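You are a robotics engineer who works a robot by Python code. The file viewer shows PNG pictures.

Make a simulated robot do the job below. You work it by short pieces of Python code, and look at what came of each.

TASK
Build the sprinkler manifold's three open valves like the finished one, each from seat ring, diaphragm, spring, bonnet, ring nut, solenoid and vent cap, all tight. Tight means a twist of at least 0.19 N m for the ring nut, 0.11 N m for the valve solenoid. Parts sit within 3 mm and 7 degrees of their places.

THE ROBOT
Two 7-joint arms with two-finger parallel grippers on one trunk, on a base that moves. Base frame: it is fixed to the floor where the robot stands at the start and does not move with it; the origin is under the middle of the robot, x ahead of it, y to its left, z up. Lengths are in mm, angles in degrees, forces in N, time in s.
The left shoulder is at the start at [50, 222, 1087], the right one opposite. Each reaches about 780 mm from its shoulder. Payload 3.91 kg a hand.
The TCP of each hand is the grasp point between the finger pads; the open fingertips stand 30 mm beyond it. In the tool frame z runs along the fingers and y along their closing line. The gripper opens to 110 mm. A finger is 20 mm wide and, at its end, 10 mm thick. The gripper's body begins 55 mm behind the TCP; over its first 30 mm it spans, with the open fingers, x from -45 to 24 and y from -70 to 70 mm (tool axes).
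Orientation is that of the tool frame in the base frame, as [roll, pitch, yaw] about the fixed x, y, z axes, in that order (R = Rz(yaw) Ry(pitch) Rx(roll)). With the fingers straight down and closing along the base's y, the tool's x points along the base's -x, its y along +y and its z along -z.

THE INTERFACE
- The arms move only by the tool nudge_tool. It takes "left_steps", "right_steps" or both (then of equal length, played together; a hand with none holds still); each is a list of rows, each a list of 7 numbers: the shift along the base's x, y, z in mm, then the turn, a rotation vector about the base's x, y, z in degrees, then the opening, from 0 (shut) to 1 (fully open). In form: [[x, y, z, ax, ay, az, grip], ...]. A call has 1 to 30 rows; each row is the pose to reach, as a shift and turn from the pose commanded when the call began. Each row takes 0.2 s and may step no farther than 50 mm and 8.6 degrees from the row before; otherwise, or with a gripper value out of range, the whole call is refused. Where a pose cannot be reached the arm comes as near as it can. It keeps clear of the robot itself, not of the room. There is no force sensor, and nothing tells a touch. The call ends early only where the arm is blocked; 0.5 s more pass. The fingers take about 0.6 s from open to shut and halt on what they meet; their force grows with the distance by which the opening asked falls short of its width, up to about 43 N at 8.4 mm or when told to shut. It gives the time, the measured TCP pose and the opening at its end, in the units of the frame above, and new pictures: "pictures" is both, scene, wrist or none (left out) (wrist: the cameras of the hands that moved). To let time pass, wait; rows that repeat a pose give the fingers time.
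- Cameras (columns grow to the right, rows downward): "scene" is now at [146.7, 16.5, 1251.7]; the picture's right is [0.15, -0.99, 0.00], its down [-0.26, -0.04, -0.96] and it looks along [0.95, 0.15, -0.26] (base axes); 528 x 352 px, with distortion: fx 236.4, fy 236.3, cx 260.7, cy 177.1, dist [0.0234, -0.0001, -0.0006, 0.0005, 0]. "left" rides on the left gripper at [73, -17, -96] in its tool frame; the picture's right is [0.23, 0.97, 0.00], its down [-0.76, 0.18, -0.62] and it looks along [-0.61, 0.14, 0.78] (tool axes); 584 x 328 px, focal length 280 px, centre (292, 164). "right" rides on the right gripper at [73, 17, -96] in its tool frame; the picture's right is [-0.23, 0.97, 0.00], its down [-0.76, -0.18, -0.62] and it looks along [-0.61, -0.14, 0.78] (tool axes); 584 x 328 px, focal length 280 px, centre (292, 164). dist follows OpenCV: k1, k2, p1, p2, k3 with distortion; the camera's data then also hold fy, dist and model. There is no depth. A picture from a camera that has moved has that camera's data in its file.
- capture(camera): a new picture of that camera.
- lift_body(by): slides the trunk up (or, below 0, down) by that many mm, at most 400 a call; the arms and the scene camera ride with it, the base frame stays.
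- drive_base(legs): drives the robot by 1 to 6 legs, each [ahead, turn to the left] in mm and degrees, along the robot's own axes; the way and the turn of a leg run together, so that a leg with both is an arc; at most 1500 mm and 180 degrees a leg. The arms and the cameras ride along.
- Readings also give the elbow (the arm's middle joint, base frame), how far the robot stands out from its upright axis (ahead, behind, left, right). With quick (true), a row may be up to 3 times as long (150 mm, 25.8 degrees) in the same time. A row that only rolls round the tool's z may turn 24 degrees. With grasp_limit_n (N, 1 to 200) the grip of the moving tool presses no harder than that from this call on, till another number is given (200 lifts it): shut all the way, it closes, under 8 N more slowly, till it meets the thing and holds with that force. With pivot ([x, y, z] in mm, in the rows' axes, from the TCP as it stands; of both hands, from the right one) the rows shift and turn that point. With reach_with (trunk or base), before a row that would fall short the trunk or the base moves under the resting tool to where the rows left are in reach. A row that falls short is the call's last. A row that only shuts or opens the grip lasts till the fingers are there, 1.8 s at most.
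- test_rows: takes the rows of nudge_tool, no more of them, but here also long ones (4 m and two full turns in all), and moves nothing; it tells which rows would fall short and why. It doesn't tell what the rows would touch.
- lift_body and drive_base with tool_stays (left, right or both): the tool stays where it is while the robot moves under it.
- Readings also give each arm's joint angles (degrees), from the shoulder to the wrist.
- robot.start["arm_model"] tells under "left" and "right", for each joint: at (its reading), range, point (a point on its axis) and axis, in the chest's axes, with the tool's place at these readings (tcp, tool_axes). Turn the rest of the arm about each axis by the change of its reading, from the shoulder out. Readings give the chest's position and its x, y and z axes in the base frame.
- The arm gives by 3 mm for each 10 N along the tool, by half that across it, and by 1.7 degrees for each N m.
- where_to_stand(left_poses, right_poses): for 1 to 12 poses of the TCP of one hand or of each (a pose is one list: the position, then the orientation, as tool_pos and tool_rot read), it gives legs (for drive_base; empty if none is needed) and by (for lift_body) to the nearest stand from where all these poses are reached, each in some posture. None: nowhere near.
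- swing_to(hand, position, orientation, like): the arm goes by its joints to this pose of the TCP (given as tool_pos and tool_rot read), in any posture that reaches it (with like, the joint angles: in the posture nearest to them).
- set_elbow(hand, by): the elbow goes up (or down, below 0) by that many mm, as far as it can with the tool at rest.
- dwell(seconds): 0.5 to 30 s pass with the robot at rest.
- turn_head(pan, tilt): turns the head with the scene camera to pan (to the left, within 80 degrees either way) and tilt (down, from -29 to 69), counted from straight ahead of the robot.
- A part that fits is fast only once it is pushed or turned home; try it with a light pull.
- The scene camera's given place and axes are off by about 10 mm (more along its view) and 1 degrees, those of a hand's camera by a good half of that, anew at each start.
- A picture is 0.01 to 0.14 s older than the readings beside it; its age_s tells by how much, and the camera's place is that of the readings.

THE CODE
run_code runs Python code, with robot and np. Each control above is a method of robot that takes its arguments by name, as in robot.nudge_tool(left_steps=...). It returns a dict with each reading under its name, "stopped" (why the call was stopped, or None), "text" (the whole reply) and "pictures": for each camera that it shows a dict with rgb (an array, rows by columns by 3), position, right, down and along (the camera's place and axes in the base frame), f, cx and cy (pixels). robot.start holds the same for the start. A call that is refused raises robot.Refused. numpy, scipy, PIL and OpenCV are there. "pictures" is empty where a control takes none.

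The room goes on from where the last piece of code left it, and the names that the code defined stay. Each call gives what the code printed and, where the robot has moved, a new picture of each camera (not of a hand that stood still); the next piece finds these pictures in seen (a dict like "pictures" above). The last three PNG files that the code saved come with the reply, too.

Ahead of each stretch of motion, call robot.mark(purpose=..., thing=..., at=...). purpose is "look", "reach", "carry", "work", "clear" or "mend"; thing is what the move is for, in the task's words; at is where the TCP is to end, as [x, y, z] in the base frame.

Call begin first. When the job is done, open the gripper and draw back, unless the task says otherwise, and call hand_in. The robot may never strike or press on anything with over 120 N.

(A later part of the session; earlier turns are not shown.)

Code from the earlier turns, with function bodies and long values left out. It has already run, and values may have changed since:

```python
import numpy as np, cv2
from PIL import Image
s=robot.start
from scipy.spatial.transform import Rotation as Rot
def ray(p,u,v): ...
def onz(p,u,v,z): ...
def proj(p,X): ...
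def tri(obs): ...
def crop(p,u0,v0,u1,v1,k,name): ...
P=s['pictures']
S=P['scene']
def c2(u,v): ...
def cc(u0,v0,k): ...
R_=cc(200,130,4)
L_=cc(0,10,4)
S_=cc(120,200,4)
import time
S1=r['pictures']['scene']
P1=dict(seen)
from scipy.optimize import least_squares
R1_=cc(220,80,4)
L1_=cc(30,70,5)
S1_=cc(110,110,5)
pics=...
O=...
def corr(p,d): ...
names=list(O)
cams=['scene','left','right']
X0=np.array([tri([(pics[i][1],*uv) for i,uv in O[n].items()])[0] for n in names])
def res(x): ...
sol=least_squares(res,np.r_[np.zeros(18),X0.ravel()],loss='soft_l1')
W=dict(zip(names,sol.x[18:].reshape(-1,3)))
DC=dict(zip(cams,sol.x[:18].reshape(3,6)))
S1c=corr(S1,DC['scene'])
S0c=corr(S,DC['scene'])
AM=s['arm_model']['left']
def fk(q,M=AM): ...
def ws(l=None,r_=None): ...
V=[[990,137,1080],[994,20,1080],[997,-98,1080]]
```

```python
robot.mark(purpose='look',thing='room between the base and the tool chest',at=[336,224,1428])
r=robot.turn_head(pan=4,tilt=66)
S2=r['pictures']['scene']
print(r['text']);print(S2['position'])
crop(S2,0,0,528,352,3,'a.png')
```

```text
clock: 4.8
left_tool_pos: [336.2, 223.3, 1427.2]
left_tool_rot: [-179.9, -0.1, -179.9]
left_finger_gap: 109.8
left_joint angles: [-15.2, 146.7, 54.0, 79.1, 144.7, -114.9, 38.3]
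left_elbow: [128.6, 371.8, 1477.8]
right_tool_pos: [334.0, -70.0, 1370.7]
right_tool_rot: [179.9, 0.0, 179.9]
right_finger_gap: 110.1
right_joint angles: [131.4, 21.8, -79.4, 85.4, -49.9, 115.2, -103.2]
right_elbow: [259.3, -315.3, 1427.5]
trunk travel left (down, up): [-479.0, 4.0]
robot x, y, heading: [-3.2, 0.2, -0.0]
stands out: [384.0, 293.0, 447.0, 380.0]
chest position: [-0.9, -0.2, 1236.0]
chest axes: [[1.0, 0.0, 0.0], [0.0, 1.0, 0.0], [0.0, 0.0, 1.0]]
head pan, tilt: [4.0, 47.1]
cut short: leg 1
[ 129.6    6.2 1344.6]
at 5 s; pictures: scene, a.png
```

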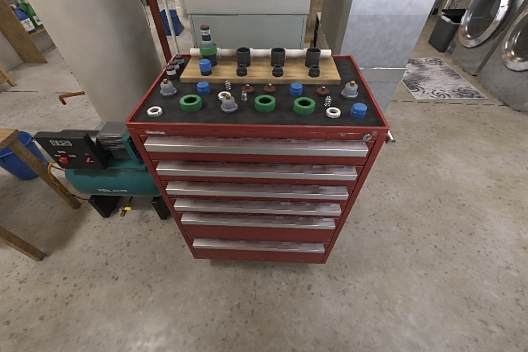

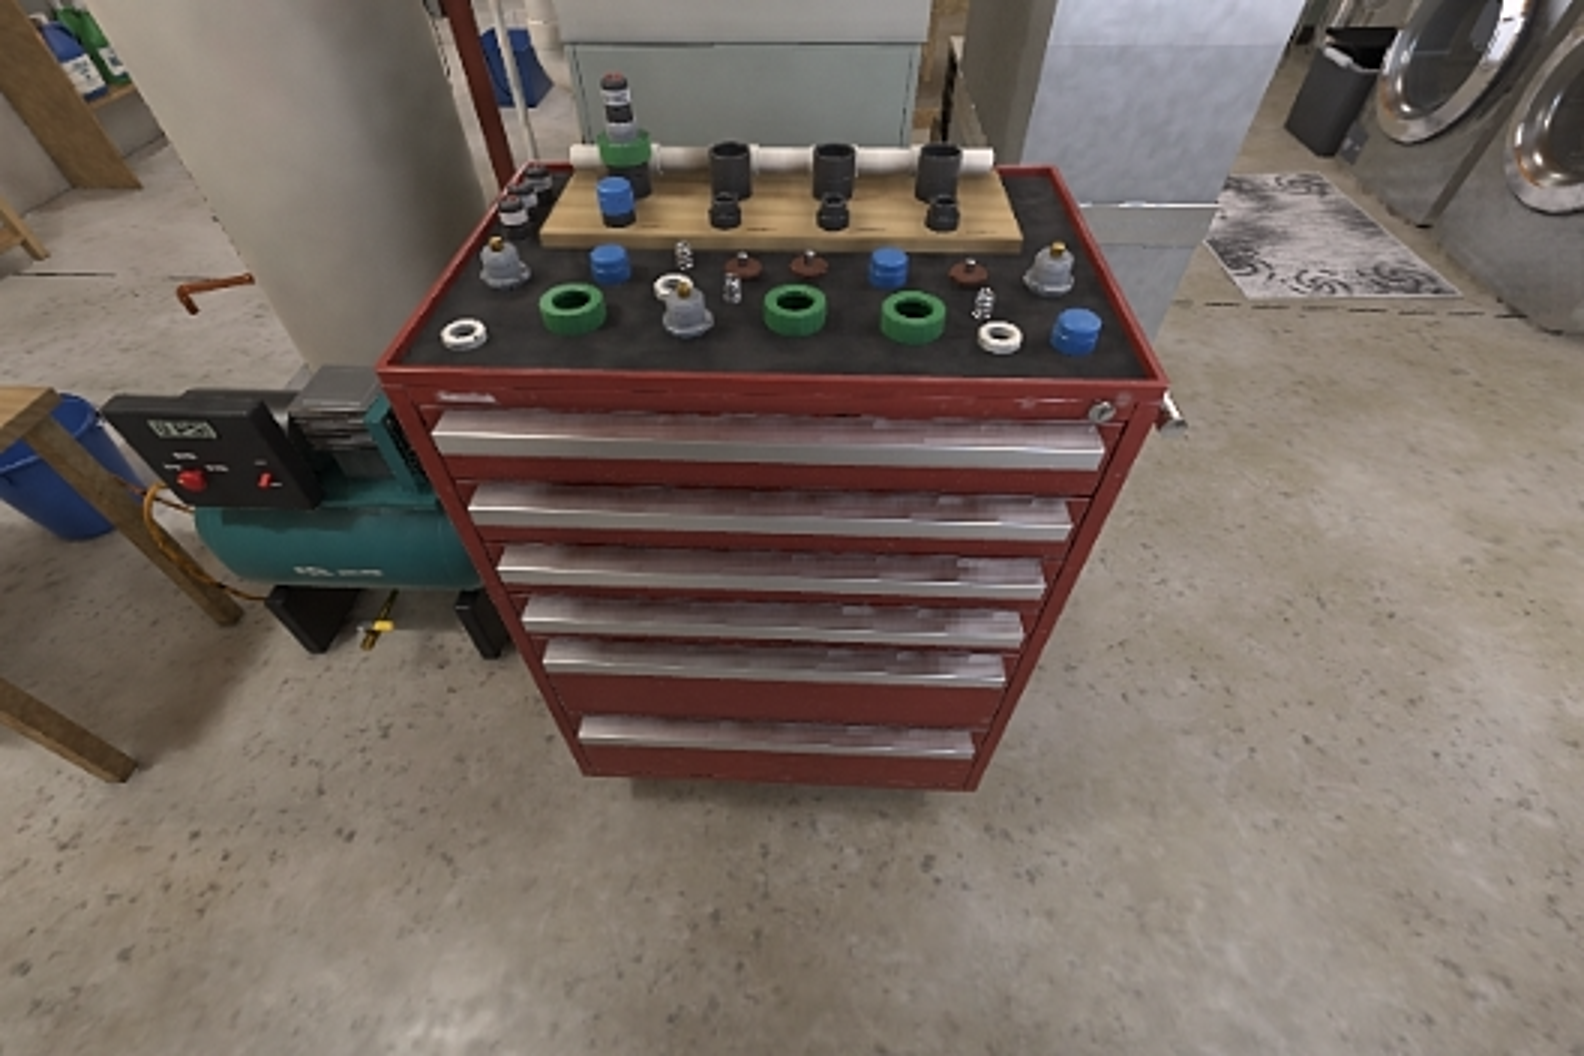

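```python
robot.mark(purpose='look',thing='room between the base and the tool chest',at=[336,224,1428])
r=robot.turn_head(pan=55,tilt=58)
S3=r['pictures']['scene']
print(r['text']);print(S3['position'],r['stopped'])
crop(S3,0,0,528,352,3,'a.png')
```

```text
clock: 6.3
left_tool_pos: [336.1, 223.3, 1427.2]
left_tool_rot: [-179.9, -0.1, -179.9]
left_finger_gap: 109.8
left_joint angles: [-15.2, 146.7, 54.0, 79.1, 144.7, -114.9, 38.3]
left_elbow: [128.6, 371.8, 1477.8]
right_tool_pos: [334.0, -70.0, 1370.7]
right_tool_rot: [179.9, 0.0, 179.9]
right_finger_gap: 110.1
right_joint angles: [131.4, 21.8, -79.4, 85.4, -49.9, 115.2, -103.2]
right_elbow: [259.3, -315.3, 1427.5]
trunk travel left (down, up): [-479.0, 4.0]
robot x, y, heading: [-3.2, 0.2, -0.0]
stands out: [384.0, 293.0, 447.0, 380.0]
chest position: [-0.9, -0.2, 1236.0]
chest axes: [[1.0, 0.0, 0.0], [0.0, 1.0, 0.0], [0.0, 0.0, 1.0]]
head pan, tilt: [55.1, 58.1]
[  84.    63.  1328.6] None
at 6 s; pictures: scene, a.png
```

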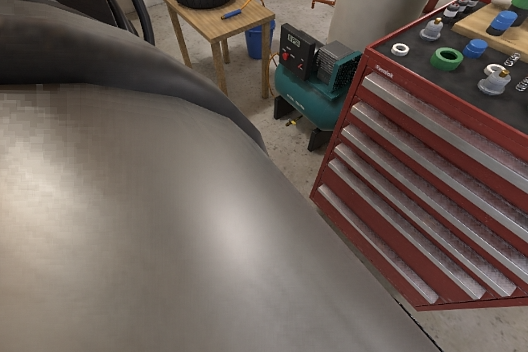

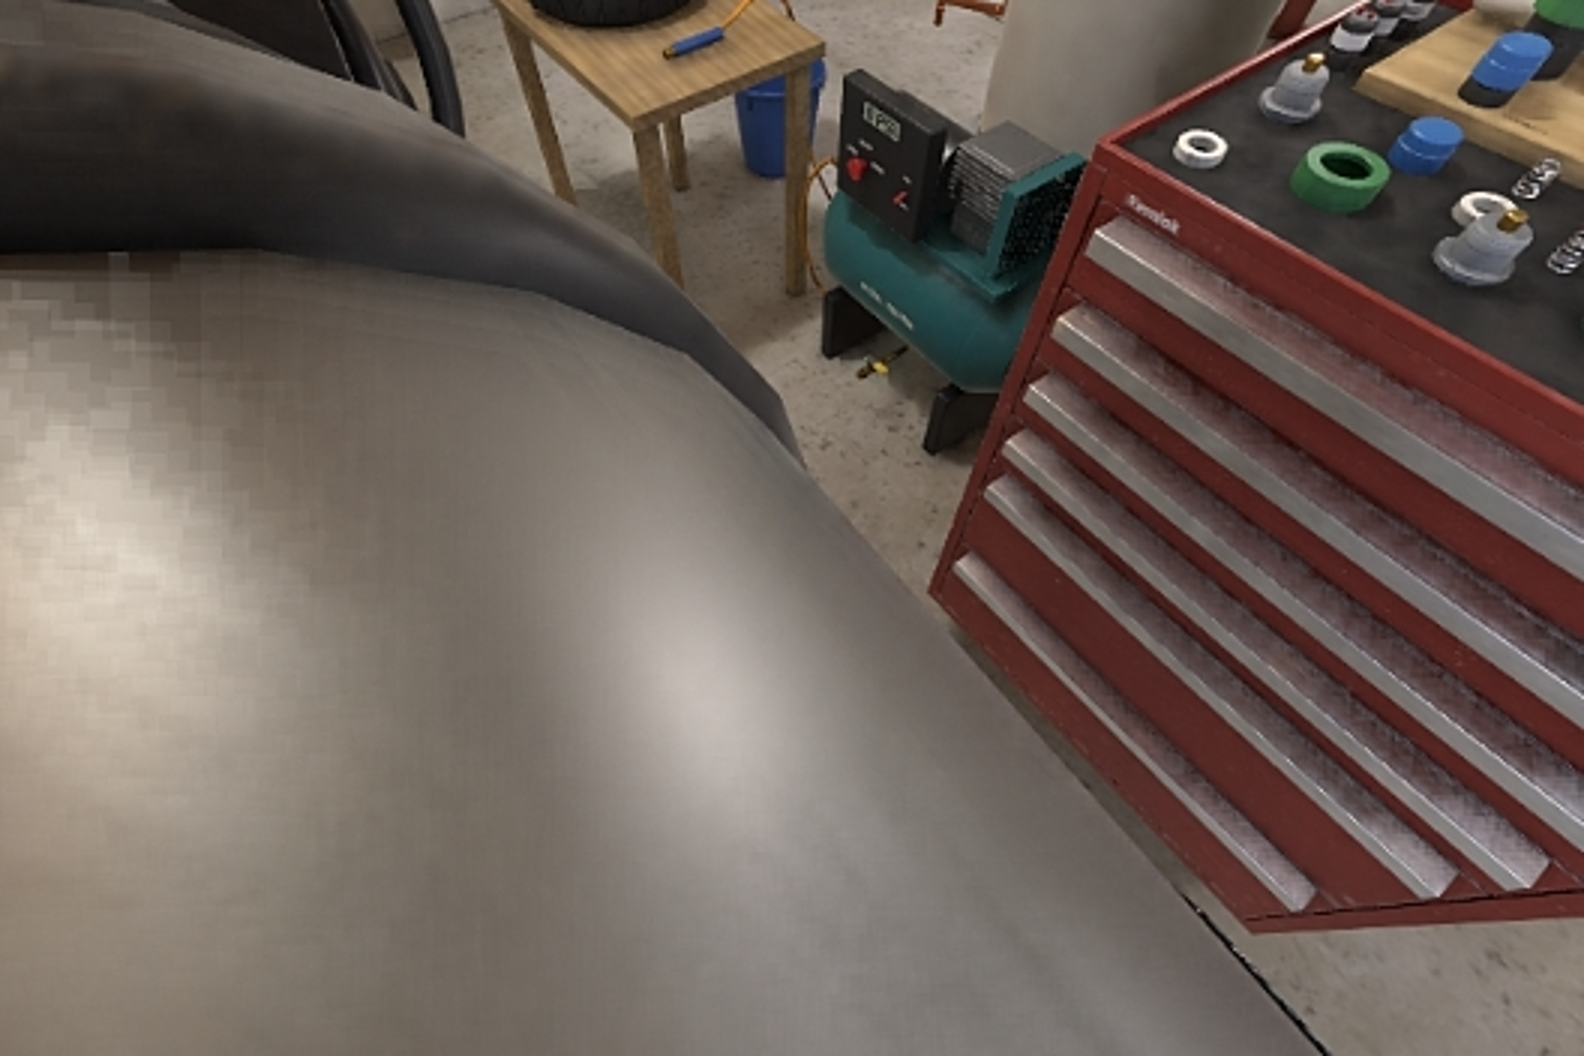

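```python
rng=np.random.default_rng(0)
def stand(r):
    if r['legs'] is None: return None
    x,y,h=-3.2,0.2,0.
    for a,t in r['legs']:
        x+=a*np.cos(np.radians(h+t/2));y+=a*np.sin(np.radians(h+t/2));h+=t
    return (round(x),round(y),round(h))
ST=set();t0=time.time()
for i in range(70):
    p=[rng.uniform(760,1060),rng.uniform(-350,550),1050,180,0,rng.uniform(90,270)]
    r=robot.where_to_stand(**{('left_poses' if i%2 else 'right_poses'):[p]})
    st=stand(r)
    if st: ST.add(st)
    if time.time()-t0>100: break
print(i,sorted(ST))
S3c=corr(S3,DC['scene'])
for z in (0,200,400): print(onz(S3c,392,296,z),onz(S3c,441,351,z))
```

```text
69 [(222, -75, -15), (222, -75, 30), (222, 0, -60), (222, 0, -30), (222, 0, -15), (222, 0, 15), (222, 0, 60), (222, 75, -60), (222, 75, -30), (222, 75, -15), (222, 75, 60), (222, 150, -60), (222, 150, -30), (222, 150, 30), (222, 150, 60), (222, 225, -60), (222, 225, 30), (296, 525, -60), (296, 525, 0), (297, -225, -60), (297, -225, -30), (297, -225, -15), (297, -225, 30), (297, -225, 60), (297, -225, 90), (372, -450, -15), (372, -450, 60), (372, -450, 90), (372, 600, -90), (372, 600, -60), (372, 600, 0), (372, 600, 30), (372, 675, 0), (447, 675, -90), (447, 675, -60), (447, 675, 0), (447, 675, 30), (522, 750, 0), (597, -600, 0), (672, -599, 0), (746, -600, 0), (897, -600, 0)]
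[ 670.4 -191.5    0. ] [ 670.3 -448.6    0. ]
[ 581.6 -151.9  200. ] [ 581.6 -369.8  200. ]
[ 492.9 -112.2  400. ] [ 492.9 -291.   400. ]
at 6 s; pictures: scene
```

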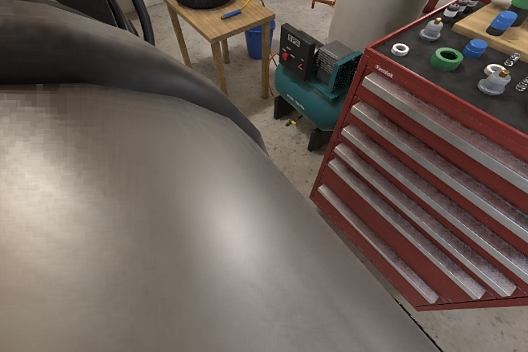

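```python
RNG=np.array(AM['range'])
def Rz(a): return Rot.from_euler('z',a,degrees=True).as_matrix()
def Rdown(yaw): return Rot.from_euler('xyz',[180,0,yaw],degrees=True).as_matrix()
SH=np.array([50,222.2,0]);L1=np.hypot(20,297.6);L2=np.hypot(20,288.0)
def ik_sw(p,Rt,sw):
    # chest axes; sw: elbow swivel, 0 = elbow down, +90 = elbow to the outside (left of the reach direction)
    w=p-Rt[:,2]*190;d=w-SH;D=np.linalg.norm(d)
    if D>L1+L2: return []
    n=d/D;dn=np.array([0,0,-1.]);e1=dn-n*(dn@n);e1/=np.linalg.norm(e1);e2=np.cross(n,e1)
    a=(L1**2-L2**2+D*D)/(2*D);h=np.sqrt(max(L1**2-a*a,0));e=np.cos(np.radians(sw))*e1+np.sin(np.radians(sw))*e2
    E=a*n+h*e
    q4=180-np.degrees(np.arccos((L1**2+L2**2-D*D)/(2*L1*L2)))+np.degrees(np.arctan(20/297.6)+np.arctan(20/288.))
    R4=Rot.from_rotvec([0,-np.radians(q4),0]).as_matrix()
    E0=np.array([20,0,-297.6]);W0=E0+R4@np.array([-20,0,-288.])
    def fr(a,b):
        a=a/np.linalg.norm(a);c=np.cross(a,b);c/=np.linalg.norm(c);return np.c_[a,np.cross(c,a),c]
    R3=fr(d,E)@fr(W0,E0).T
    y,x,z=Rot.from_matrix(R3).as_euler('YXZ',degrees=True)
    Rw=(R3@R4).T@Rt@np.diag([-1,1,-1.])
    a5,a6,a7=Rot.from_matrix(Rw).as_euler('ZYZ',degrees=True)
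    wr=lambda t:(t+180)%360-180
    out=[]
    for sh in ((-y,x,z),(wr(-y+180),wr(180-x),wr(z+180))):
        for ws_ in ((a5,-a6,a7),(wr(a5+180),a6,wr(a7+180))):
            out.append((np.array([*sh,q4,*ws_]),E+SH))
    return out
q=np.array(AM['at']);a,b,c,d=fk(q)
for sw in (130,140,150): print(sw,[np.round(o[0]) for o in ik_sw(a,b,sw)],ik_sw(a,b,sw)[0][1])
TG={'v1':(990,137,1090),'v3':(997,-98,1090),'sol3':(1025,380,1000),'ringL':(700,353,995),'bonM':(733,148,1000),'nutM':(752,47,995),'capR':(726,-208,995),'bonR':(834,-204,1000),'diaL':(833,106,1000)}
for st in ((292,105,-65),(292,120,-55)):
    print(st)
    for n,p in TG.items():
        pc=Rz(-st[2])@(np.array(p)-[st[0],st[1],1237.]);ok={}
        for sw in range(-180,180,15):
            for k,(q,E) in enumerate(ik_sw(pc,Rz(-st[2])@Rdown(180),sw)):
                m=np.minimum(q-RNG[:,0],RNG[:,1]-q)[:6].min()
                if m>3 and k%2==0: ok.setdefault(k,[]).append((sw,int(q[6])))
        print(' ',n,ok)
```

```text
130 [array([ 171.,   29., -138.,   79.,  151., -111.,   32.]), array([ 171.,   29., -138.,   79.,  -29.,  111., -148.]), array([  -9.,  151.,   42.,   79.,  151., -111.,   32.]), array([  -9.,  151.,   42.,   79.,  -29.,  111., -148.])] [107.6 353.7 261.4]
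140 [array([ 175.,   24., -147.,   79.,  156., -108.,   26.]), array([ 175.,   24., -147.,   79.,  -24.,  108., -154.]), array([  -5.,  156.,   33.,   79.,  156., -108.,   26.]), array([  -5.,  156.,   33.,   79.,  -24.,  108., -154.])] [ 90.8 332.5 274.1]
150 [array([ 178.,   18., -156.,   79.,  162., -106.,   19.]), array([ 178.,   18., -156.,   79.,  -18.,  106., -161.]), array([  -2.,  162.,   24.,   79.,  162., -106.,   19.]), array([  -2.,  162.,   24.,   79.,  -18.,  106., -161.])] [ 77.3 308.  284.4]
(292, 105, -65)
  v1 {0: [(-150, -19), (-135, -27), (-120, -33), (-105, -36), (-90, -38), (-75, -37)], 2: [(75, 41), (90, 42), (105, 40), (120, 37), (135, 31), (150, 23)]}
  v3 {0: [(-150, 14), (-135, 8), (-120, 5), (-105, 2), (-90, 1), (-75, 2), (-60, 4), (60, 50), (75, 52), (90, 53), (105, 52), (120, 50)], 2: [(120, 50), (135, 46), (150, 40)]}
  sol3 {0: [(-150, -35), (-135, -39), (-120, -43), (-105, -45), (-90, -45), (-75, -44), (-60, -42), (-45, -39), (-30, -34), (-15, -29), (0, -23), (15, -18), (30, -13), (45, -8), (60, -5), (75, -3)], 2: [(-150, -35), (-135, -39), (30, -13), (45, -8), (60, -5), (75, -3), (90, -2), (105, -2), (120, -4), (135, -7), (150, -12)]}
  ringL {2: [(-165, -96), (-150, -111), (-135, -115), (-120, -117)], 0: [(-150, -111), (-135, -115), (-120, -117), (-105, -116), (-90, -114), (-75, -111)]}
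  bonM {}
  nutM {0: [(-165, -29), (-150, -43), (-135, -47), (-120, -47), (75, 90)], 2: [(75, 90), (90, 93), (105, 95), (120, 96), (135, 95), (150, 91)]}
  capR {0: [(60, 102), (75, 106), (90, 108), (105, 108), (120, 106)]}
  bonR {0: [(-135, 16), (-120, 11), (-105, 9), (-60, 13), (-45, 19), (45, 77), (60, 82), (75, 86), (90, 87), (105, 87), (120, 84)], 2: [(135, 80)]}
  diaL {0: [(-165, -24), (-150, -42), (-135, -50), (-120, -53), (-105, -54), (-90, -53), (-75, -50), (-60, -46), (60, 63), (75, 67)], 2: [(60, 63), (75, 67), (90, 70), (105, 71), (120, 70), (135, 67), (150, 59), (165, 41)]}
(292, 120, -55)
  v1 {0: [(-150, -11), (-135, -19), (-120, -24), (-105, -27), (-90, -29), (-75, -28), (-60, -26), (60, 42), (75, 44), (90, 45)], 2: [(90, 45), (105, 44), (120, 40), (135, 35), (150, 27)]}
  v3 {0: [(-135, 23), (-120, 21), (-105, 20), (-90, 20), (-75, 20), (-60, 21), (-45, 23), (-30, 25), (-15, 28), (0, 31), (15, 34), (30, 37), (45, 39), (60, 41), (75, 42), (90, 43), (105, 42), (120, 41), (135, 39)]}
  sol3 {0: [(-150, -31), (-135, -36), (-120, -39), (-105, -42), (-90, -42), (-75, -41), (-60, -39), (-45, -35), (-30, -30), (-15, -24), (0, -18), (15, -11), (30, -6), (45, -1), (60, 2), (75, 4), (90, 5), (150, -5)], 2: [(-150, -31), (60, 2), (75, 4), (90, 5), (105, 5), (120, 3), (135, 0), (150, -5)]}
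  ringL {0: [(-165, -97), (-150, -108), (-135, -110), (-120, -111), (-105, -109), (-90, -107), (-75, -104)]}
  bonM {0: [(-165, -47), (-150, -58), (-135, -60), (-120, -61), (75, 83)], 2: [(75, 83), (90, 86), (105, 88), (120, 89), (135, 89), (150, 86)]}
  nutM {0: [(60, 90), (75, 94), (90, 97)], 2: [(105, 99), (120, 99), (135, 96), (150, 90)]}
  capR {0: [(60, 97), (75, 101), (90, 102), (105, 102), (120, 100), (135, 95)]}
  bonR {0: [(-135, 28), (-45, 29), (-30, 35), (30, 66), (45, 72), (60, 77), (75, 79), (90, 81), (105, 80), (120, 78), (135, 74)]}
  diaL {0: [(-165, -11), (-150, -29), (-135, -37), (-120, -41), (-105, -42), (-90, -42), (-75, -39), (-60, -35), (60, 69), (75, 73), (90, 75)], 2: [(90, 75), (105, 76), (120, 75), (135, 71), (150, 62)]}
at 6 s; pictures: none, as the robot has not moved
```

```python
TG.update({'v2':(994,20,1060),'bonL':(811,351,1000),'ringR':(726,-142,995),'nutL':(741,260,995),'sol1':(925,380,1000)})
for h in (-60,-70,-80,-90):
    shw=np.array([505,155.]);st=(*(shw-(Rz(h)@SH)[:2]),h);print(np.round(st))
    for br in (0,2):
        line=''
        for n,p in TG.items():
            best=(-99,0)
            pc=Rz(-h)@(np.array(p)-[st[0],st[1],1237.])
            for sw in range(40,180,5):
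                o=ik_sw(pc,Rz(-h)@Rdown(180),sw)
                if not o: continue
                q=o[br][0];m=np.delete(np.minimum(q-RNG[:,0],RNG[:,1]-q),[3,6]).min()
                m=min(m,abs(q[1]-90))
                if m>best[0]: best=(round(m),sw,round(q[6]))
            line+=f' {n}{best}'
        print('  br',br,line)
```

```text
[288.  87. -60.]
  br 0  v1(8, 70, 40) v3(27, 105, 50) sol3(18, 50, -9) ringL(3, 65, 16) bonM(9, 70, 70) nutM(18, 80, 90) capR(37, 100, 107) bonR(37, 105, 85) diaL(16, 75, 67) v2(15, 75, 49) bonL(5, 60, 18) ringR(31, 100, 110) nutL(6, 65, 39) sol1(11, 60, 7)
  br 2  v1(27, 135, 30) v3(7, 150, 39) sol3(17, 55, -8) ringL(1, 175, -25) bonM(22, 110, 78) nutM(28, 130, 94) capR(2, 130, 102) bonR(1, 135, 78) diaL(28, 130, 67) v2(28, 130, 43) bonL(9, 165, -7) ringR(10, 130, 106) nutL(5, 150, 44) sol1(24, 145, -1)
[279. 126. -70.]
  br 0  v1(8, 70, 40) v3(25, 100, 50) sol3(18, 50, -9) ringL(3, 60, 14) bonM(5, 65, 69) nutM(16, 75, 89) capR(33, 105, 107) bonR(32, 105, 85) diaL(12, 70, 66) v2(10, 70, 49) bonL(5, 60, 18) ringR(23, 105, 110) nutL(5, 65, 39) sol1(8, 55, 5)
  br 2  v1(28, 130, 32) v3(13, 150, 39) sol3(23, 70, -6) ringL(-2, 175, -25) bonM(13, 120, 79) nutM(27, 125, 94) capR(7, 135, 100) bonR(7, 140, 76) diaL(28, 110, 70) v2(28, 140, 39) bonL(6, 170, -14) ringR(18, 130, 106) nutL(3, 175, 2) sol1(18, 150, -4)
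[277. 166. -80.]
  br 0  v1(3, 60, 38) v3(17, 100, 50) sol3(14, 40, -11) ringL(3, 65, 16) bonM(5, 65, 69) nutM(11, 70, 87) capR(25, 105, 107) bonR(23, 80, 85) diaL(8, 65, 64) v2(11, 70, 49) bonL(5, 60, 18) ringR(17, 75, 107) nutL(4, 65, 39) sol1(7, 55, 5)
  br 2  v1(28, 110, 38) v3(22, 140, 42) sol3(28, 125, -8) ringL(-6, 175, -25) bonM(5, 140, 79) nutM(28, 100, 93) capR(15, 135, 100) bonR(14, 145, 73) diaL(19, 120, 69) v2(26, 140, 39) bonL(2, 170, -14) ringR(28, 125, 107) nutL(0, 175, 2) sol1(12, 155, -7)
[283. 205. -90.]
  br 0  v1(1, 60, 38) v3(9, 60, 48) sol3(6, 40, -11) ringL(5, 65, 16) bonM(5, 65, 69) nutM(8, 70, 87) capR(19, 75, 105) bonR(17, 75, 84) diaL(8, 65, 64) v2(10, 65, 48) bonL(5, 60, 18) ringR(17, 75, 107) nutL(3, 65, 39) sol1(5, 50, 3)
  br 2  v1(21, 95, 40) v3(24, 140, 42) sol3(20, 140, -11) ringL(-11, 175, -25) bonM(0, 175, 42) nutM(19, 110, 94) capR(23, 130, 102) bonR(22, 145, 73) diaL(11, 120, 69) v2(27, 140, 39) bonL(-3, 170, -14) ringR(27, 130, 106) nutL(-3, 175, 2) sol1(7, 160, -11)
at 6 s; pictures: none, as the robot has not moved
```

```python
for h in (-65,-75,-85,-95):
    shw=np.array([505,155.]);st=(*(shw-(Rz(h)@SH)[:2]),h);print(np.round(st))
    for br in (0,):
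        line=''
        for n,p in TG.items():
            best=(-99,0)
            pc=Rz(-h)@(np.array(p)-[st[0],st[1],1237.])
            for sw in range(-175,0,5):
                o=ik_sw(pc,Rz(-h)@Rdown(180),sw)
                if not o: continue
                q=o[br][0];m=np.delete(np.minimum(q-RNG[:,0],RNG[:,1]-q),[3,6]).min()
                m=min(m,abs(q[1]-90))
                if m>best[0]: best=(round(m),sw,np.round(q).astype(int).tolist())
            line+=f'   {n}{best}\n'
        print(line)
```

```text
[282. 106. -65.]
   v1(42, -125, [118, 27, 103, 76, -122, -73, -30])
   v3(32, -120, [106, 17, 112, 46, -119, -83, 7])
   sol3(22, -65, [56, 68, 100, 37, -65, -93, -40])
   ringL(41, -105, [103, 49, 97, 130, -86, -72, -114])
   bonM(30, -135, [125, 8, 117, 141, -91, -44, -75])
   nutM(16, -135, [123, -7, 129, 132, -97, -44, -46])
   capR(1, -140, [120, -22, 146, 94, -123, -50, 20])
   bonR(12, -130, [108, -11, 130, 75, -120, -62, 15])
   diaL(30, -130, [118, 8, 117, 118, -104, -51, -50])
   v2(38, -120, [108, 19, 109, 68, -116, -75, -15])
   bonL(44, -110, [107, 46, 96, 111, -95, -69, -90])
   ringR(1, -140, [124, -22, 146, 109, -116, -45, 5])
   nutL(46, -125, [120, 30, 101, 135, -91, -53, -96])
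   sol1(35, -100, [93, 55, 99, 79, -94, -79, -68])

[277. 146. -75.]
   v1(42, -125, [121, 36, 97, 76, -122, -73, -30])
   v3(34, -125, [109, 27, 112, 46, -124, -81, 8])
   sol3(17, -50, [20, 73, 122, 37, -50, -97, -38])
   ringL(33, -120, [132, 57, 78, 130, -92, -58, -115])
   bonM(37, -130, [122, 15, 110, 141, -90, -49, -75])
   nutM(24, -135, [123, 2, 123, 132, -97, -44, -46])
   capR(7, -135, [116, -16, 137, 94, -118, -53, 17])
   bonR(20, -125, [105, -3, 123, 75, -116, -65, 13])
   diaL(37, -120, [111, 14, 109, 118, -98, -60, -52])
   v2(40, -120, [110, 28, 105, 68, -116, -75, -15])
   bonL(36, -125, [131, 54, 83, 111, -104, -57, -87])
   ringR(7, -140, [123, -13, 140, 109, -116, -45, 5])
   nutL(50, -120, [117, 38, 97, 135, -89, -58, -96])
   sol1(26, -85, [73, 63, 105, 79, -83, -89, -68])

[279. 185. -85.]
   v1(42, -125, [125, 44, 90, 76, -122, -73, -30])
   v3(35, -130, [114, 37, 112, 46, -129, -79, 9])
   sol3(11, -5, [-35, 62, 133, 37, -5, -104, -25])
   ringL(25, -120, [145, 64, 62, 130, -92, -58, -115])
   bonM(43, -130, [124, 23, 104, 141, -90, -49, -75])
   nutM(31, -130, [119, 8, 116, 132, -95, -49, -46])
   capR(14, -135, [115, -7, 133, 94, -118, -53, 17])
   bonR(28, -120, [103, 5, 117, 75, -111, -67, 12])
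   diaL(44, -110, [103, 22, 103, 118, -93, -69, -53])
   v2(43, -125, [115, 38, 103, 68, -121, -72, -14])
   bonL(28, -120, [135, 62, 73, 111, -101, -61, -88])
   ringR(16, -135, [119, -7, 131, 109, -112, -49, 3])
   nutL(44, -110, [109, 46, 95, 135, -86, -67, -96])
   sol1(20, -75, [47, 70, 123, 79, -75, -95, -67])

[288. 224. -95.]
   v1(38, -125, [132, 52, 81, 76, -122, -73, -30])
   v3(35, -130, [117, 46, 106, 46, -129, -79, 9])
   sol3(12, -80, [-54, 77, -133, 37, -79, -89, -42])
   ringL(17, -85, [56, 73, 130, 130, -78, -90, -112])
   bonM(48, -125, [121, 31, 99, 141, -88, -53, -75])
   nutM(37, -125, [116, 15, 110, 132, -93, -54, -47])
   capR(22, -130, [112, 0, 125, 94, -114, -56, 15])
   bonR(36, -115, [100, 14, 111, 75, -107, -70, 11])
   diaL(47, -125, [119, 34, 100, 118, -101, -56, -51])
   v2(43, -125, [120, 47, 97, 68, -121, -72, -14])
   bonL(21, -80, [53, 69, 125, 111, -78, -94, -88])
   ringR(22, -130, [115, -1, 123, 109, -108, -53, 1])
   nutL(35, -100, [97, 55, 99, 135, -83, -77, -95])
   sol1(8, -110, [159, 82, 41, 79, -102, -73, -67])
at 6 s; pictures: none, as the robot has not moved
```

```python
STAND=(278,146,-75)
pw=np.array([790,120,1180.]);pc=Rz(75)@(pw-[278,146,1237.])
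q=ik_sw(pc,Rz(75)@Rdown(180),-115)[1][0];print(pc,q)
tp=pc+[-1,0,1237]
robot.mark(purpose='reach',thing='seat ring',at=tp.tolist())
r=robot.turn_head(pan=60,tilt=28)
try:
    r=robot.swing_to(hand='left',position=tp.tolist(),orientation=[180,0,-105],like=q.tolist())
    print(r['text'])
except robot.Refused as e: print('refused',e)
```

```text
[157.6 487.8 -57. ] [122.9  -0.8  78.8 122.7  56.2  81.4 132.4]
clock: 16.6
left_tool_pos: [156.8, 486.3, 1180.0]
left_tool_rot: [179.9, 0.0, -105.2]
left_finger_gap: 109.8
left_joint angles: [119.8, -0.1, 76.8, 122.8, 58.1, 84.1, 130.4]
left_elbow: [306.9, 240.9, 1387.9]
right_tool_pos: [334.0, -70.1, 1370.7]
right_tool_rot: [179.9, 0.0, 179.9]
right_finger_gap: 110.1
right_joint angles: [131.5, 21.9, -79.6, 85.6, -49.9, 115.0, -103.3]
right_elbow: [259.3, -315.3, 1427.5]
trunk travel left (down, up): [-479.0, 4.0]
robot x, y, heading: [-3.2, 0.2, -0.0]
stands out: [381.0, 293.0, 535.0, 380.0]
chest position: [-0.3, 0.5, 1235.5]
chest axes: [[1.0, 0.0, 0.0], [0.0, 1.0, 0.0001], [0.0, -0.0001, 1.0]]
head pan, tilt: [60.1, 28.0]
at 17 s; pictures: scene, left
```

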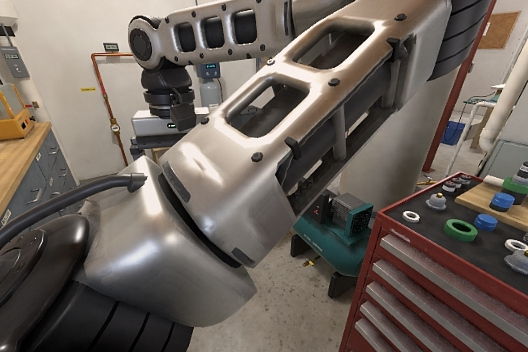

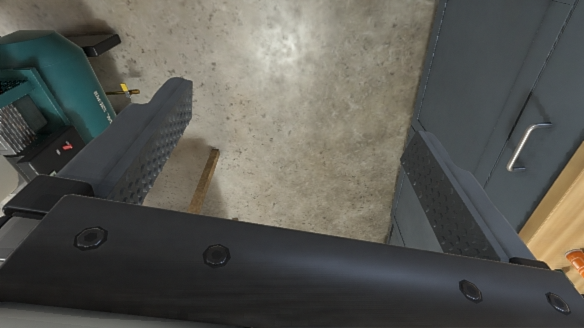

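```python
robot.mark(purpose='reach',thing='seat ring',at=[790,120,1180])
r=robot.drive_base(legs=[[0,27.4],[316,0],[0,-102.4]])
print(r['text'],r['stopped'])
```

```text
clock: 24.5
left_tool_pos: [797.7, 119.4, 1180.4]
left_tool_rot: [-179.9, 0.0, 179.5]
left_finger_gap: 109.8
left_joint angles: [119.7, 0.0, 76.7, 122.7, 58.2, 84.3, 130.3]
left_elbow: [594.3, -89.9, 1387.3]
right_tool_pos: [301.8, -192.5, 1372.0]
right_tool_rot: [179.9, 0.0, 104.5]
right_finger_gap: 110.1
right_joint angles: [131.4, 21.8, -79.5, 85.5, -49.9, 115.0, -103.2]
right_elbow: [44.4, -181.1, 1428.1]
trunk travel left (down, up): [-479.0, 4.0]
robot x, y, heading: [285.1, 150.9, -75.3]
stands out: [381.0, 293.0, 536.0, 380.0]
chest position: [285.9, 148.6, 1237.3]
chest axes: [[0.2506, -0.9681, 0.0], [0.9681, 0.2506, -0.0002], [0.0002, 0.0001, 1.0]]
head pan, tilt: [60.1, 28.0] None
at 25 s; pictures: scene, right, left
```

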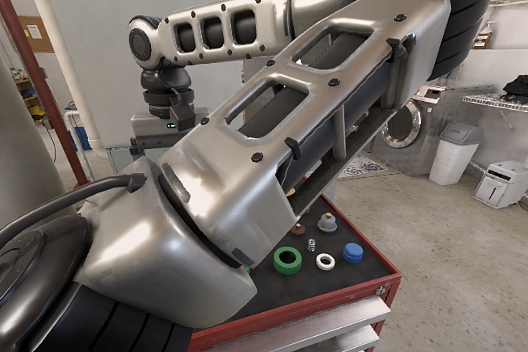

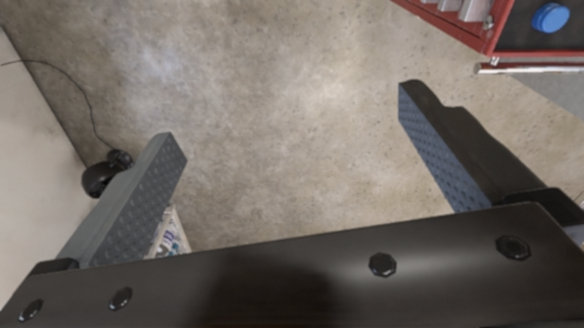

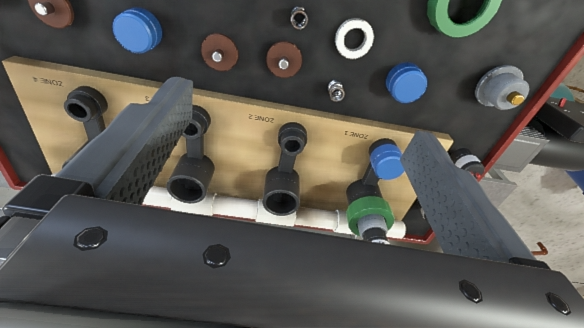

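```python
LOG=[]
def snap(n=4,tag=''):
    ims=[];pos=[]
    for i in range(n):
        r=robot.capture(camera='left');p=r['pictures']['left'];ims.append(p['rgb'].astype(np.float32));pos.append(p['position'])
    p=dict(p);p['rgb']=np.clip(np.mean(ims,0)+.5,0,255).astype(np.uint8)
    p['tcp']=np.array(r['left_tool_pos']);p['rot']=np.array(r['left_tool_rot']);p['gap']=r['left_finger_gap'];p['tag']=tag;p['q']=r['left_joint angles']
    LOG.append(p);return p
A=snap(4,'survey')
np.set_printoptions(precision=2,suppress=True)
print({k:v for k,v in A.items() if k!='rgb'})
print(np.abs(A['rgb'].astype(float)-seen['left']['rgb']).mean())
crop(A,150,100,430,250,6,'a.png');crop(A,190,0,550,130,5,'b.png')
```

```text
Traceback (most recent call last):
  File "code19", line 10, in <module>
    A=snap(4,'survey')
  File "code19", line 8, in snap
    p['tcp']=np.array(r['left_tool_pos']);p['rot']=np.array(r['left_tool_rot']);p['gap']=r['left_finger_gap'];p['tag']=tag;p['q']=r['left_joint angles']
                      ~^^^^^^^^^^^^^^^^^
KeyError: 'left_tool_pos'
at 25 s; pictures: none, as the robot has not moved
```

```python
LAST=r
rr=robot.capture(camera='left');print([k for k in rr],rr['text'])
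def snap(n=4,tag=''):
    ims=[]
    for i in range(n):
        p=robot.capture(camera='left')['pictures']['left'];ims.append(p['rgb'].astype(np.float32))
    r=LAST
    p=dict(p);p['rgb']=np.clip(np.mean(ims,0)+.5,0,255).astype(np.uint8)
    p['tcp']=np.array(r['left_tool_pos']);p['rot']=np.array(r['left_tool_rot']);p['gap']=r['left_finger_gap'];p['tag']=tag;p['q']=r['left_joint angles']
    LOG.append(p);return p
A=snap(4,'survey')
np.set_printoptions(precision=4,suppress=True)
print({k:v for k,v in A.items() if k!='rgb'})
print({k:v for k,v in seen['left'].items() if k!='rgb'})
np.set_printoptions(precision=2,suppress=True)
print(np.abs(A['rgb'].astype(float)-seen['left']['rgb']).mean())
crop(A,150,100,430,250,6,'a.png');crop(A,190,0,550,130,5,'b.png')
```

```text
['stopped', 'text', 'taken', 'pictures'] taken
{'position': array([ 722.7,  100.8, 1275.2]), 'right': array([-0.2166,  0.9762, -0.0012]), 'down': array([0.7635, 0.1701, 0.623 ]), 'along': array([ 0.6085,  0.134 , -0.7822]), 'f': 280.0, 'cx': 292.0, 'cy': 164.0, 'age_s': 0.042, 'tcp': array([ 797.7,  119.4, 1180.4]), 'rot': array([-179.9,    0. ,  179.5]), 'gap': 109.8, 'tag': 'survey', 'q': [119.7, 0.0, 76.7, 122.7, 58.2, 84.3, 130.3]}
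{'position': array([ 722.7,  100.8, 1275.2]), 'right': array([-0.2166,  0.9762, -0.0012]), 'down': array([0.7635, 0.1701, 0.623 ]), 'along': array([ 0.6085,  0.134 , -0.7822]), 'f': 280.0, 'cx': 292.0, 'cy': 164.0, 'age_s': 0.042}
4.539519295021718
at 25 s; pictures: a.png, b.png
```

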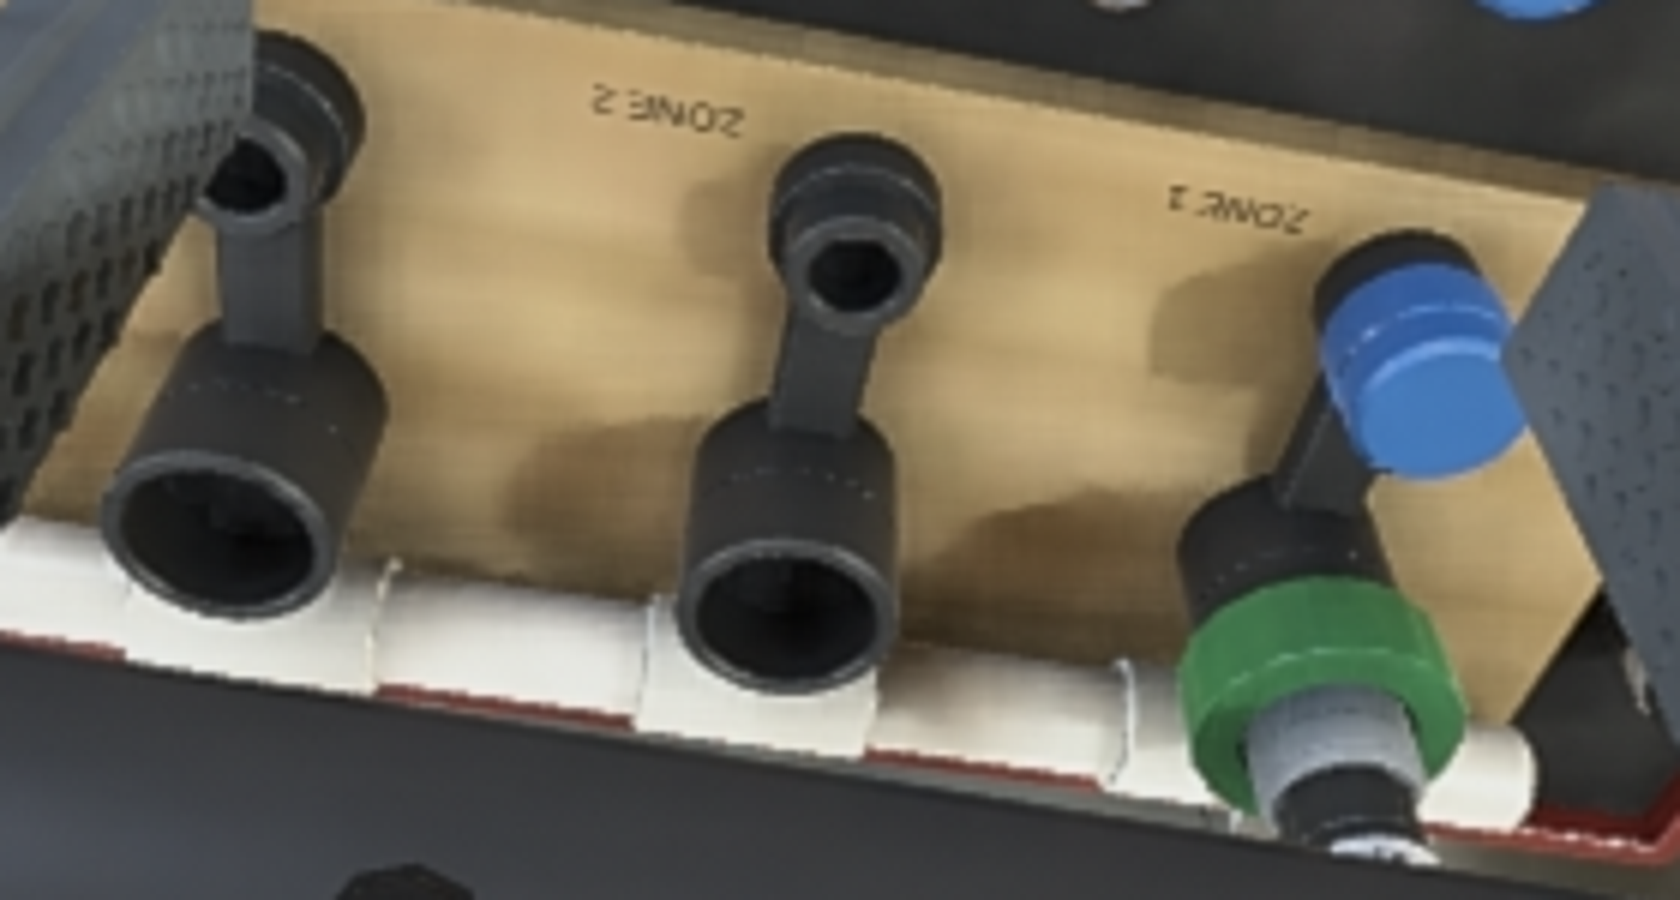

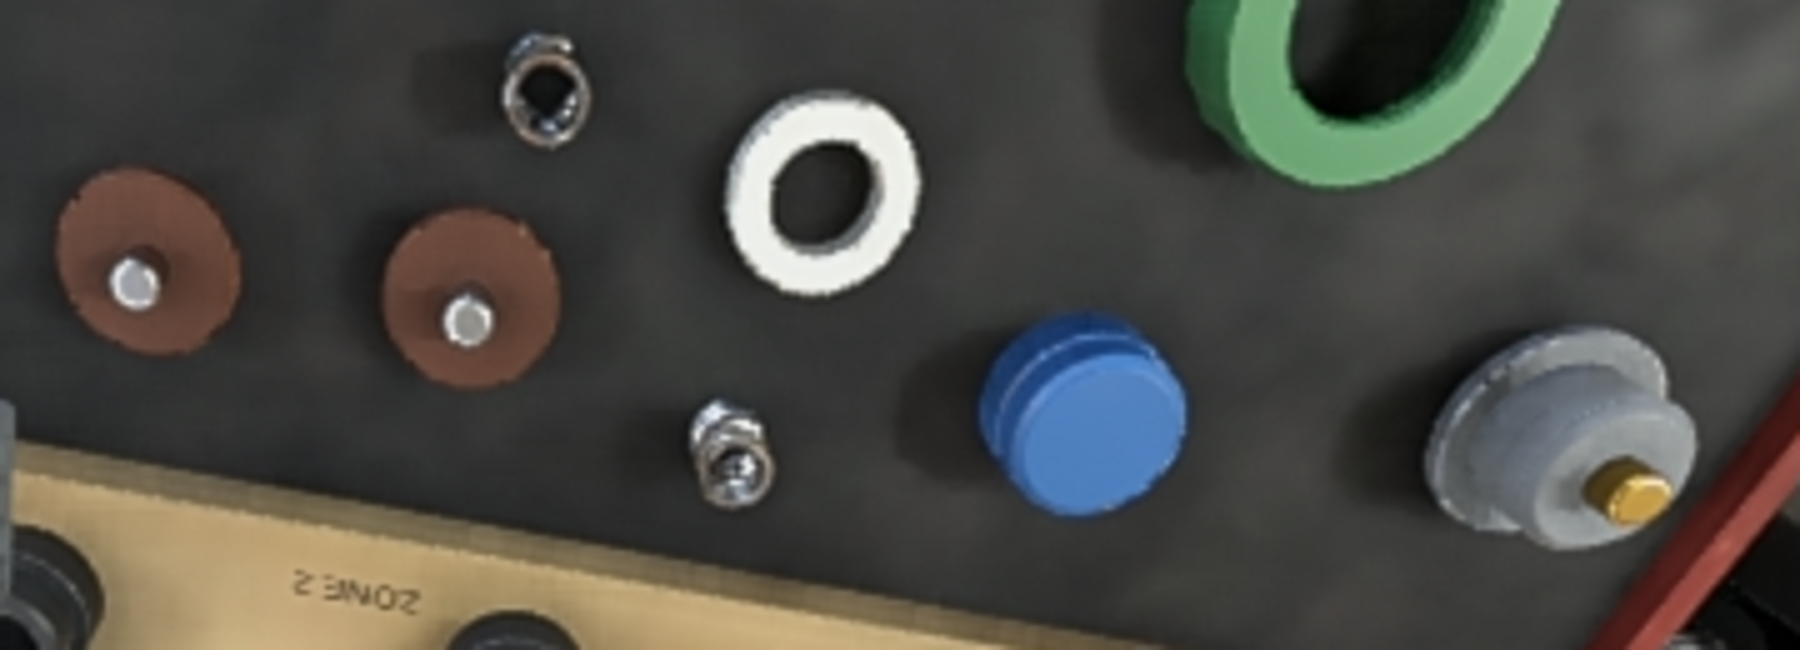

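```python
def snapf(n=16):
    return np.mean([robot.capture(camera='left')['pictures']['left']['rgb'].astype(np.float32) for i in range(n)],0)
t0=time.time();Af=snapf(20);print(time.time()-t0)
def showf(im,u0,v0,u1,v1,k,name,lo=0,hi=255,g=1.0):
    a=np.clip((im[v0:v1,u0:u1].astype(np.float32)-lo)/(hi-lo),0,1)**g
    a=cv2.resize(a,None,fx=k,fy=k,interpolation=cv2.INTER_CUBIC)
    Image.fromarray(np.clip(a*255,0,255).astype(np.uint8)).save(name)
showf(Af,160,110,320,225,10,'a.png',0,90,0.6)
Ac=corr(A,DC['left'])
b_=cc(190,0,5);a_=cc(150,100,6)
def d2(f,p1,p2,z): 
    A1,A2=onz(Ac,*f(*p1),z),onz(Ac,*f(*p2),z);return np.linalg.norm(A1-A2).round(1),(A1+A2)/2
print('ring',d2(b_,(730,190),(920,200),971),d2(b_,(770,195),(885,200),971))
print('dia',d2(b_,(383,290),(560,305),972),d2(b_,(445,320),(494,324),987))
print('spring',d2(b_,(503,98),(591,104),990))
print('cap',d2(b_,(1000,430),(1185,440),987))
print('body',d2(a_,(676,606),(897,630),1031),d2(a_,(697,610),(876,628),1031))
print('stub',d2(a_,(786,262),(922,282),1008),d2(a_,(806,268),(902,280),1008))
```

```text
5.580322504043579
ring (np.float64(38.8), array([792.24, 173.51, 971.  ])) (np.float64(23.5), array([792.58, 174.16, 971.  ]))
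dia (np.float64(37.7), array([827.9 , 107.55, 972.  ])) (np.float64(10.0), array([827.74, 107.61, 987.  ]))
spring (np.float64(16.2), array([783.81, 113.38, 990.  ]))
cap (np.float64(39.9), array([822.  , 242.21, 987.  ]))
body (np.float64(46.6), array([ 983.42,  137.08, 1031.  ])) (np.float64(37.7), array([ 983.72,  137.09, 1031.  ]))
stub (np.float64(26.6), array([ 909.74,  134.87, 1008.  ])) (np.float64(18.7), array([ 910.2 ,  134.94, 1008.  ]))
at 25 s; pictures: a.png
```

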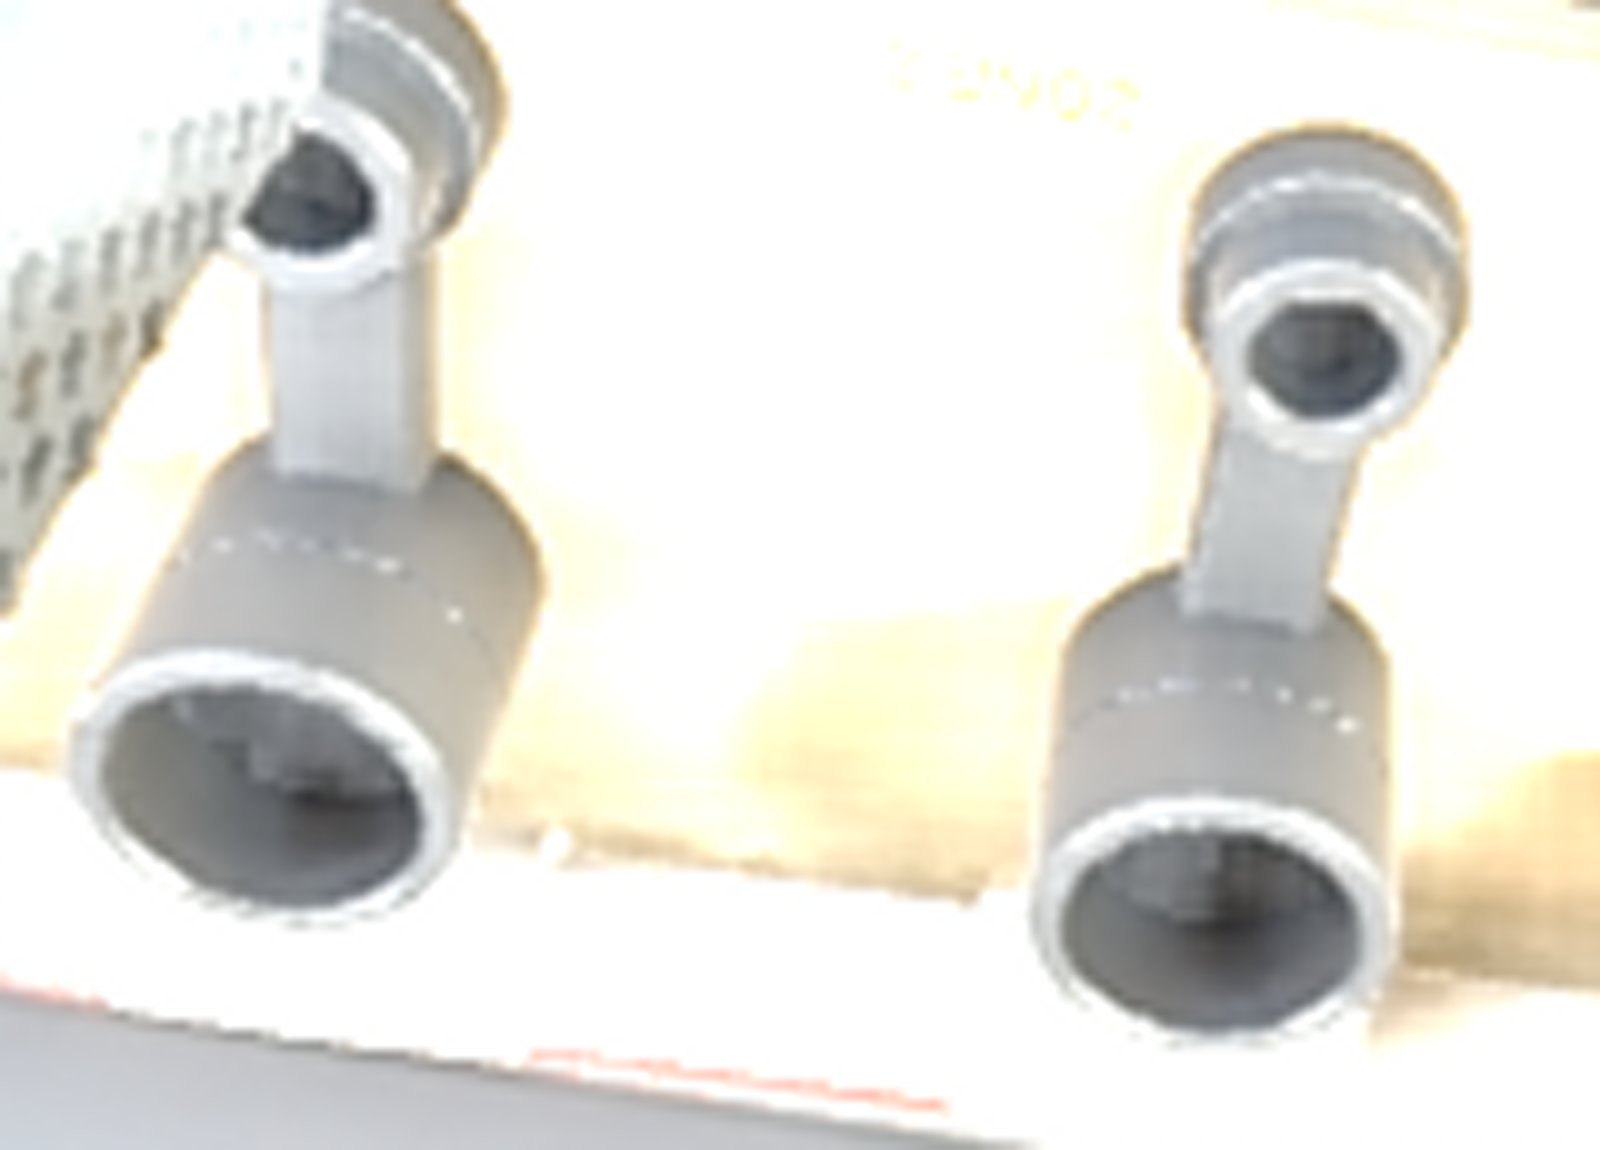

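```python
CMD={'p':np.array([796.5,118.5,1179.8]),'R':Rdown(179.5),'g':1.0,'yaw':179.5}
HIST=[]
def send(poses,test=False,**kw):
    # poses: list of (p,R,grip) absolute in the commanded frame
    global LAST
    while poses:
        chunk,poses=poses[:30],poses[30:]
        rows=[[*map(float,np.round(p-CMD['p'],3)),*map(float,np.round(Rot.from_matrix(R@CMD['R'].T).as_rotvec(degrees=True),3)),float(np.clip(g,0,1))] for p,R,g in chunk]
        if test: return robot.test_rows(left_steps=rows)
        r=robot.nudge_tool(left_steps=rows,**kw);LAST=r
        CMD['p'],CMD['R'],CMD['g']=chunk[-1][0].copy(),chunk[-1][1].copy(),chunk[-1][2]
        Rm=Rot.from_euler('xyz',r['left_tool_rot'],degrees=True).as_matrix()
        e=np.array(r['left_tool_pos'])-CMD['p'];er=Rot.from_matrix(Rm@CMD['R'].T).as_rotvec(degrees=True)
        HIST.append((CMD['p'].copy(),CMD['R'].copy(),e,er,r['left_finger_gap'],r['left_joint angles']))
        print('t',r['clock'],'cmd',CMD['p'],'err',e,er,'gap',r['left_finger_gap'],'q',np.round(r['left_joint angles']).astype(int).tolist(),'chest z',r['chest position'][2],'stopped',r['stopped'])
        if r['stopped'] or 'short' in r['text']:
            print(r['text']);raise RuntimeError('stopped')
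    return r
def plan(wps,step=42,astep=8.0,blend=25):
    # wps: list of (xyz,yaw,gap_mm); rounded polyline with eased start and end
    K=[np.r_[CMD['p'],CMD['yaw'],CMD['g']*110]]+[np.r_[w[0],w[1],w[2]] for w in wps]
    K=np.array(K,float);cost=lambda d:np.maximum(np.linalg.norm(d[...,:3],axis=-1)/step,np.abs(d[...,3])/astep)
    pts=[K[0]]
    for i in range(1,len(K)-1):
        a,b=K[i-1]-K[i],K[i+1]-K[i];la,lb=np.linalg.norm(a[:3]),np.linalg.norm(b[:3]);d=min(blend,.45*la,.45*lb)
        if d<.5: pts.append(K[i]);continue
        A_,B_=K[i]+a*d/la,K[i]+b*d/lb
        for t in np.linspace(0,1,7): pts.append((1-t)**2*A_+2*t*(1-t)*K[i]+t*t*B_)
    pts.append(K[-1]);pts=np.array(pts);sN=np.r_[0,np.cumsum(cost(np.diff(pts,axis=0))+1e-9)]
    n=int(np.ceil(sN[-1]+0.9));w=np.ones(n)
    if n>=3: w[0]=.6;w[-1]=.5
    ss=np.cumsum(w)/w.sum()*sN[-1]
    out=np.array([np.interp(ss,sN,pts[:,j]) for j in range(5)]).T
    return [(o[:3],Rdown(o[3]),o[4]/110) for o in out],K[-1][3]
def go(*wps,test=False,step=42,astep=8.0,blend=25,**kw):
    ps,yw=plan(wps,step,astep,blend)
    if test: return send(ps,test=True)['text']
    r=send(ps,**kw);CMD['yaw']=yw;return r
def grip(mm,**kw): return send([(CMD['p'],CMD['R'],mm/110)],**kw)
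def snap(n=6,tag=''):
    ims=[]
    for i in range(n):
        p=robot.capture(camera='left')['pictures']['left'];ims.append(p['rgb'].astype(np.float32))
    r=LAST;p=dict(p);p['f32']=np.mean(ims,0);p['rgb']=np.clip(p['f32']+.5,0,255).astype(np.uint8)
    p['tcp']=np.array(r['left_tool_pos']);p['rot']=np.array(r['left_tool_rot']);p['gap']=r['left_finger_gap'];p['tag']=tag;p['q']=r['left_joint angles']
    p['cp']=CMD['p'].copy();p['cR']=CMD['R'].copy()
    LOG.append(p);return p
A['f32']=Af;A['cp']=CMD['p'].copy();A['cR']=CMD['R'].copy()
print(go(((792,174,1065),180,60),test=True))
robot.mark(purpose='reach',thing='seat ring',at=[792,174,997])
r=go(((792,174,1065),180,60),pictures='wrist')
B=snap(8,'above ringM')
Rm=Rot.from_euler('xyz',r['left_tool_rot'],degrees=True).as_matrix()
for p in (r['pictures']['left'],B): print(Rm.T@(p['position']-np.array(r['left_tool_pos'])),np.round(Rm.T@np.c_[p['right'],p['down'],p['along']],4).tolist())
showf(B['f32'],0,0,584,328,3,'a.png')
```

```text
every row is in reach
t 25.8 cmd [ 792.  174. 1065.] err [ 1.7  0.6 -1.5] [-0.3  0.2 -0.3] gap 60.0 q [116, 16, 92, 130, 76, 68, 112] chest z 1238.2 stopped None
[ 73.15 -17.39 -96.76] [[0.2286, -0.7605, -0.6078], [0.9735, 0.1787, 0.1425], [0.0003, -0.6242, 0.7812]]
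[ 73.15 -17.39 -96.76] [[0.2286, -0.7605, -0.6078], [0.9735, 0.1787, 0.1425], [0.0003, -0.6242, 0.7812]]
at 26 s; pictures: scene, left, a.png
```

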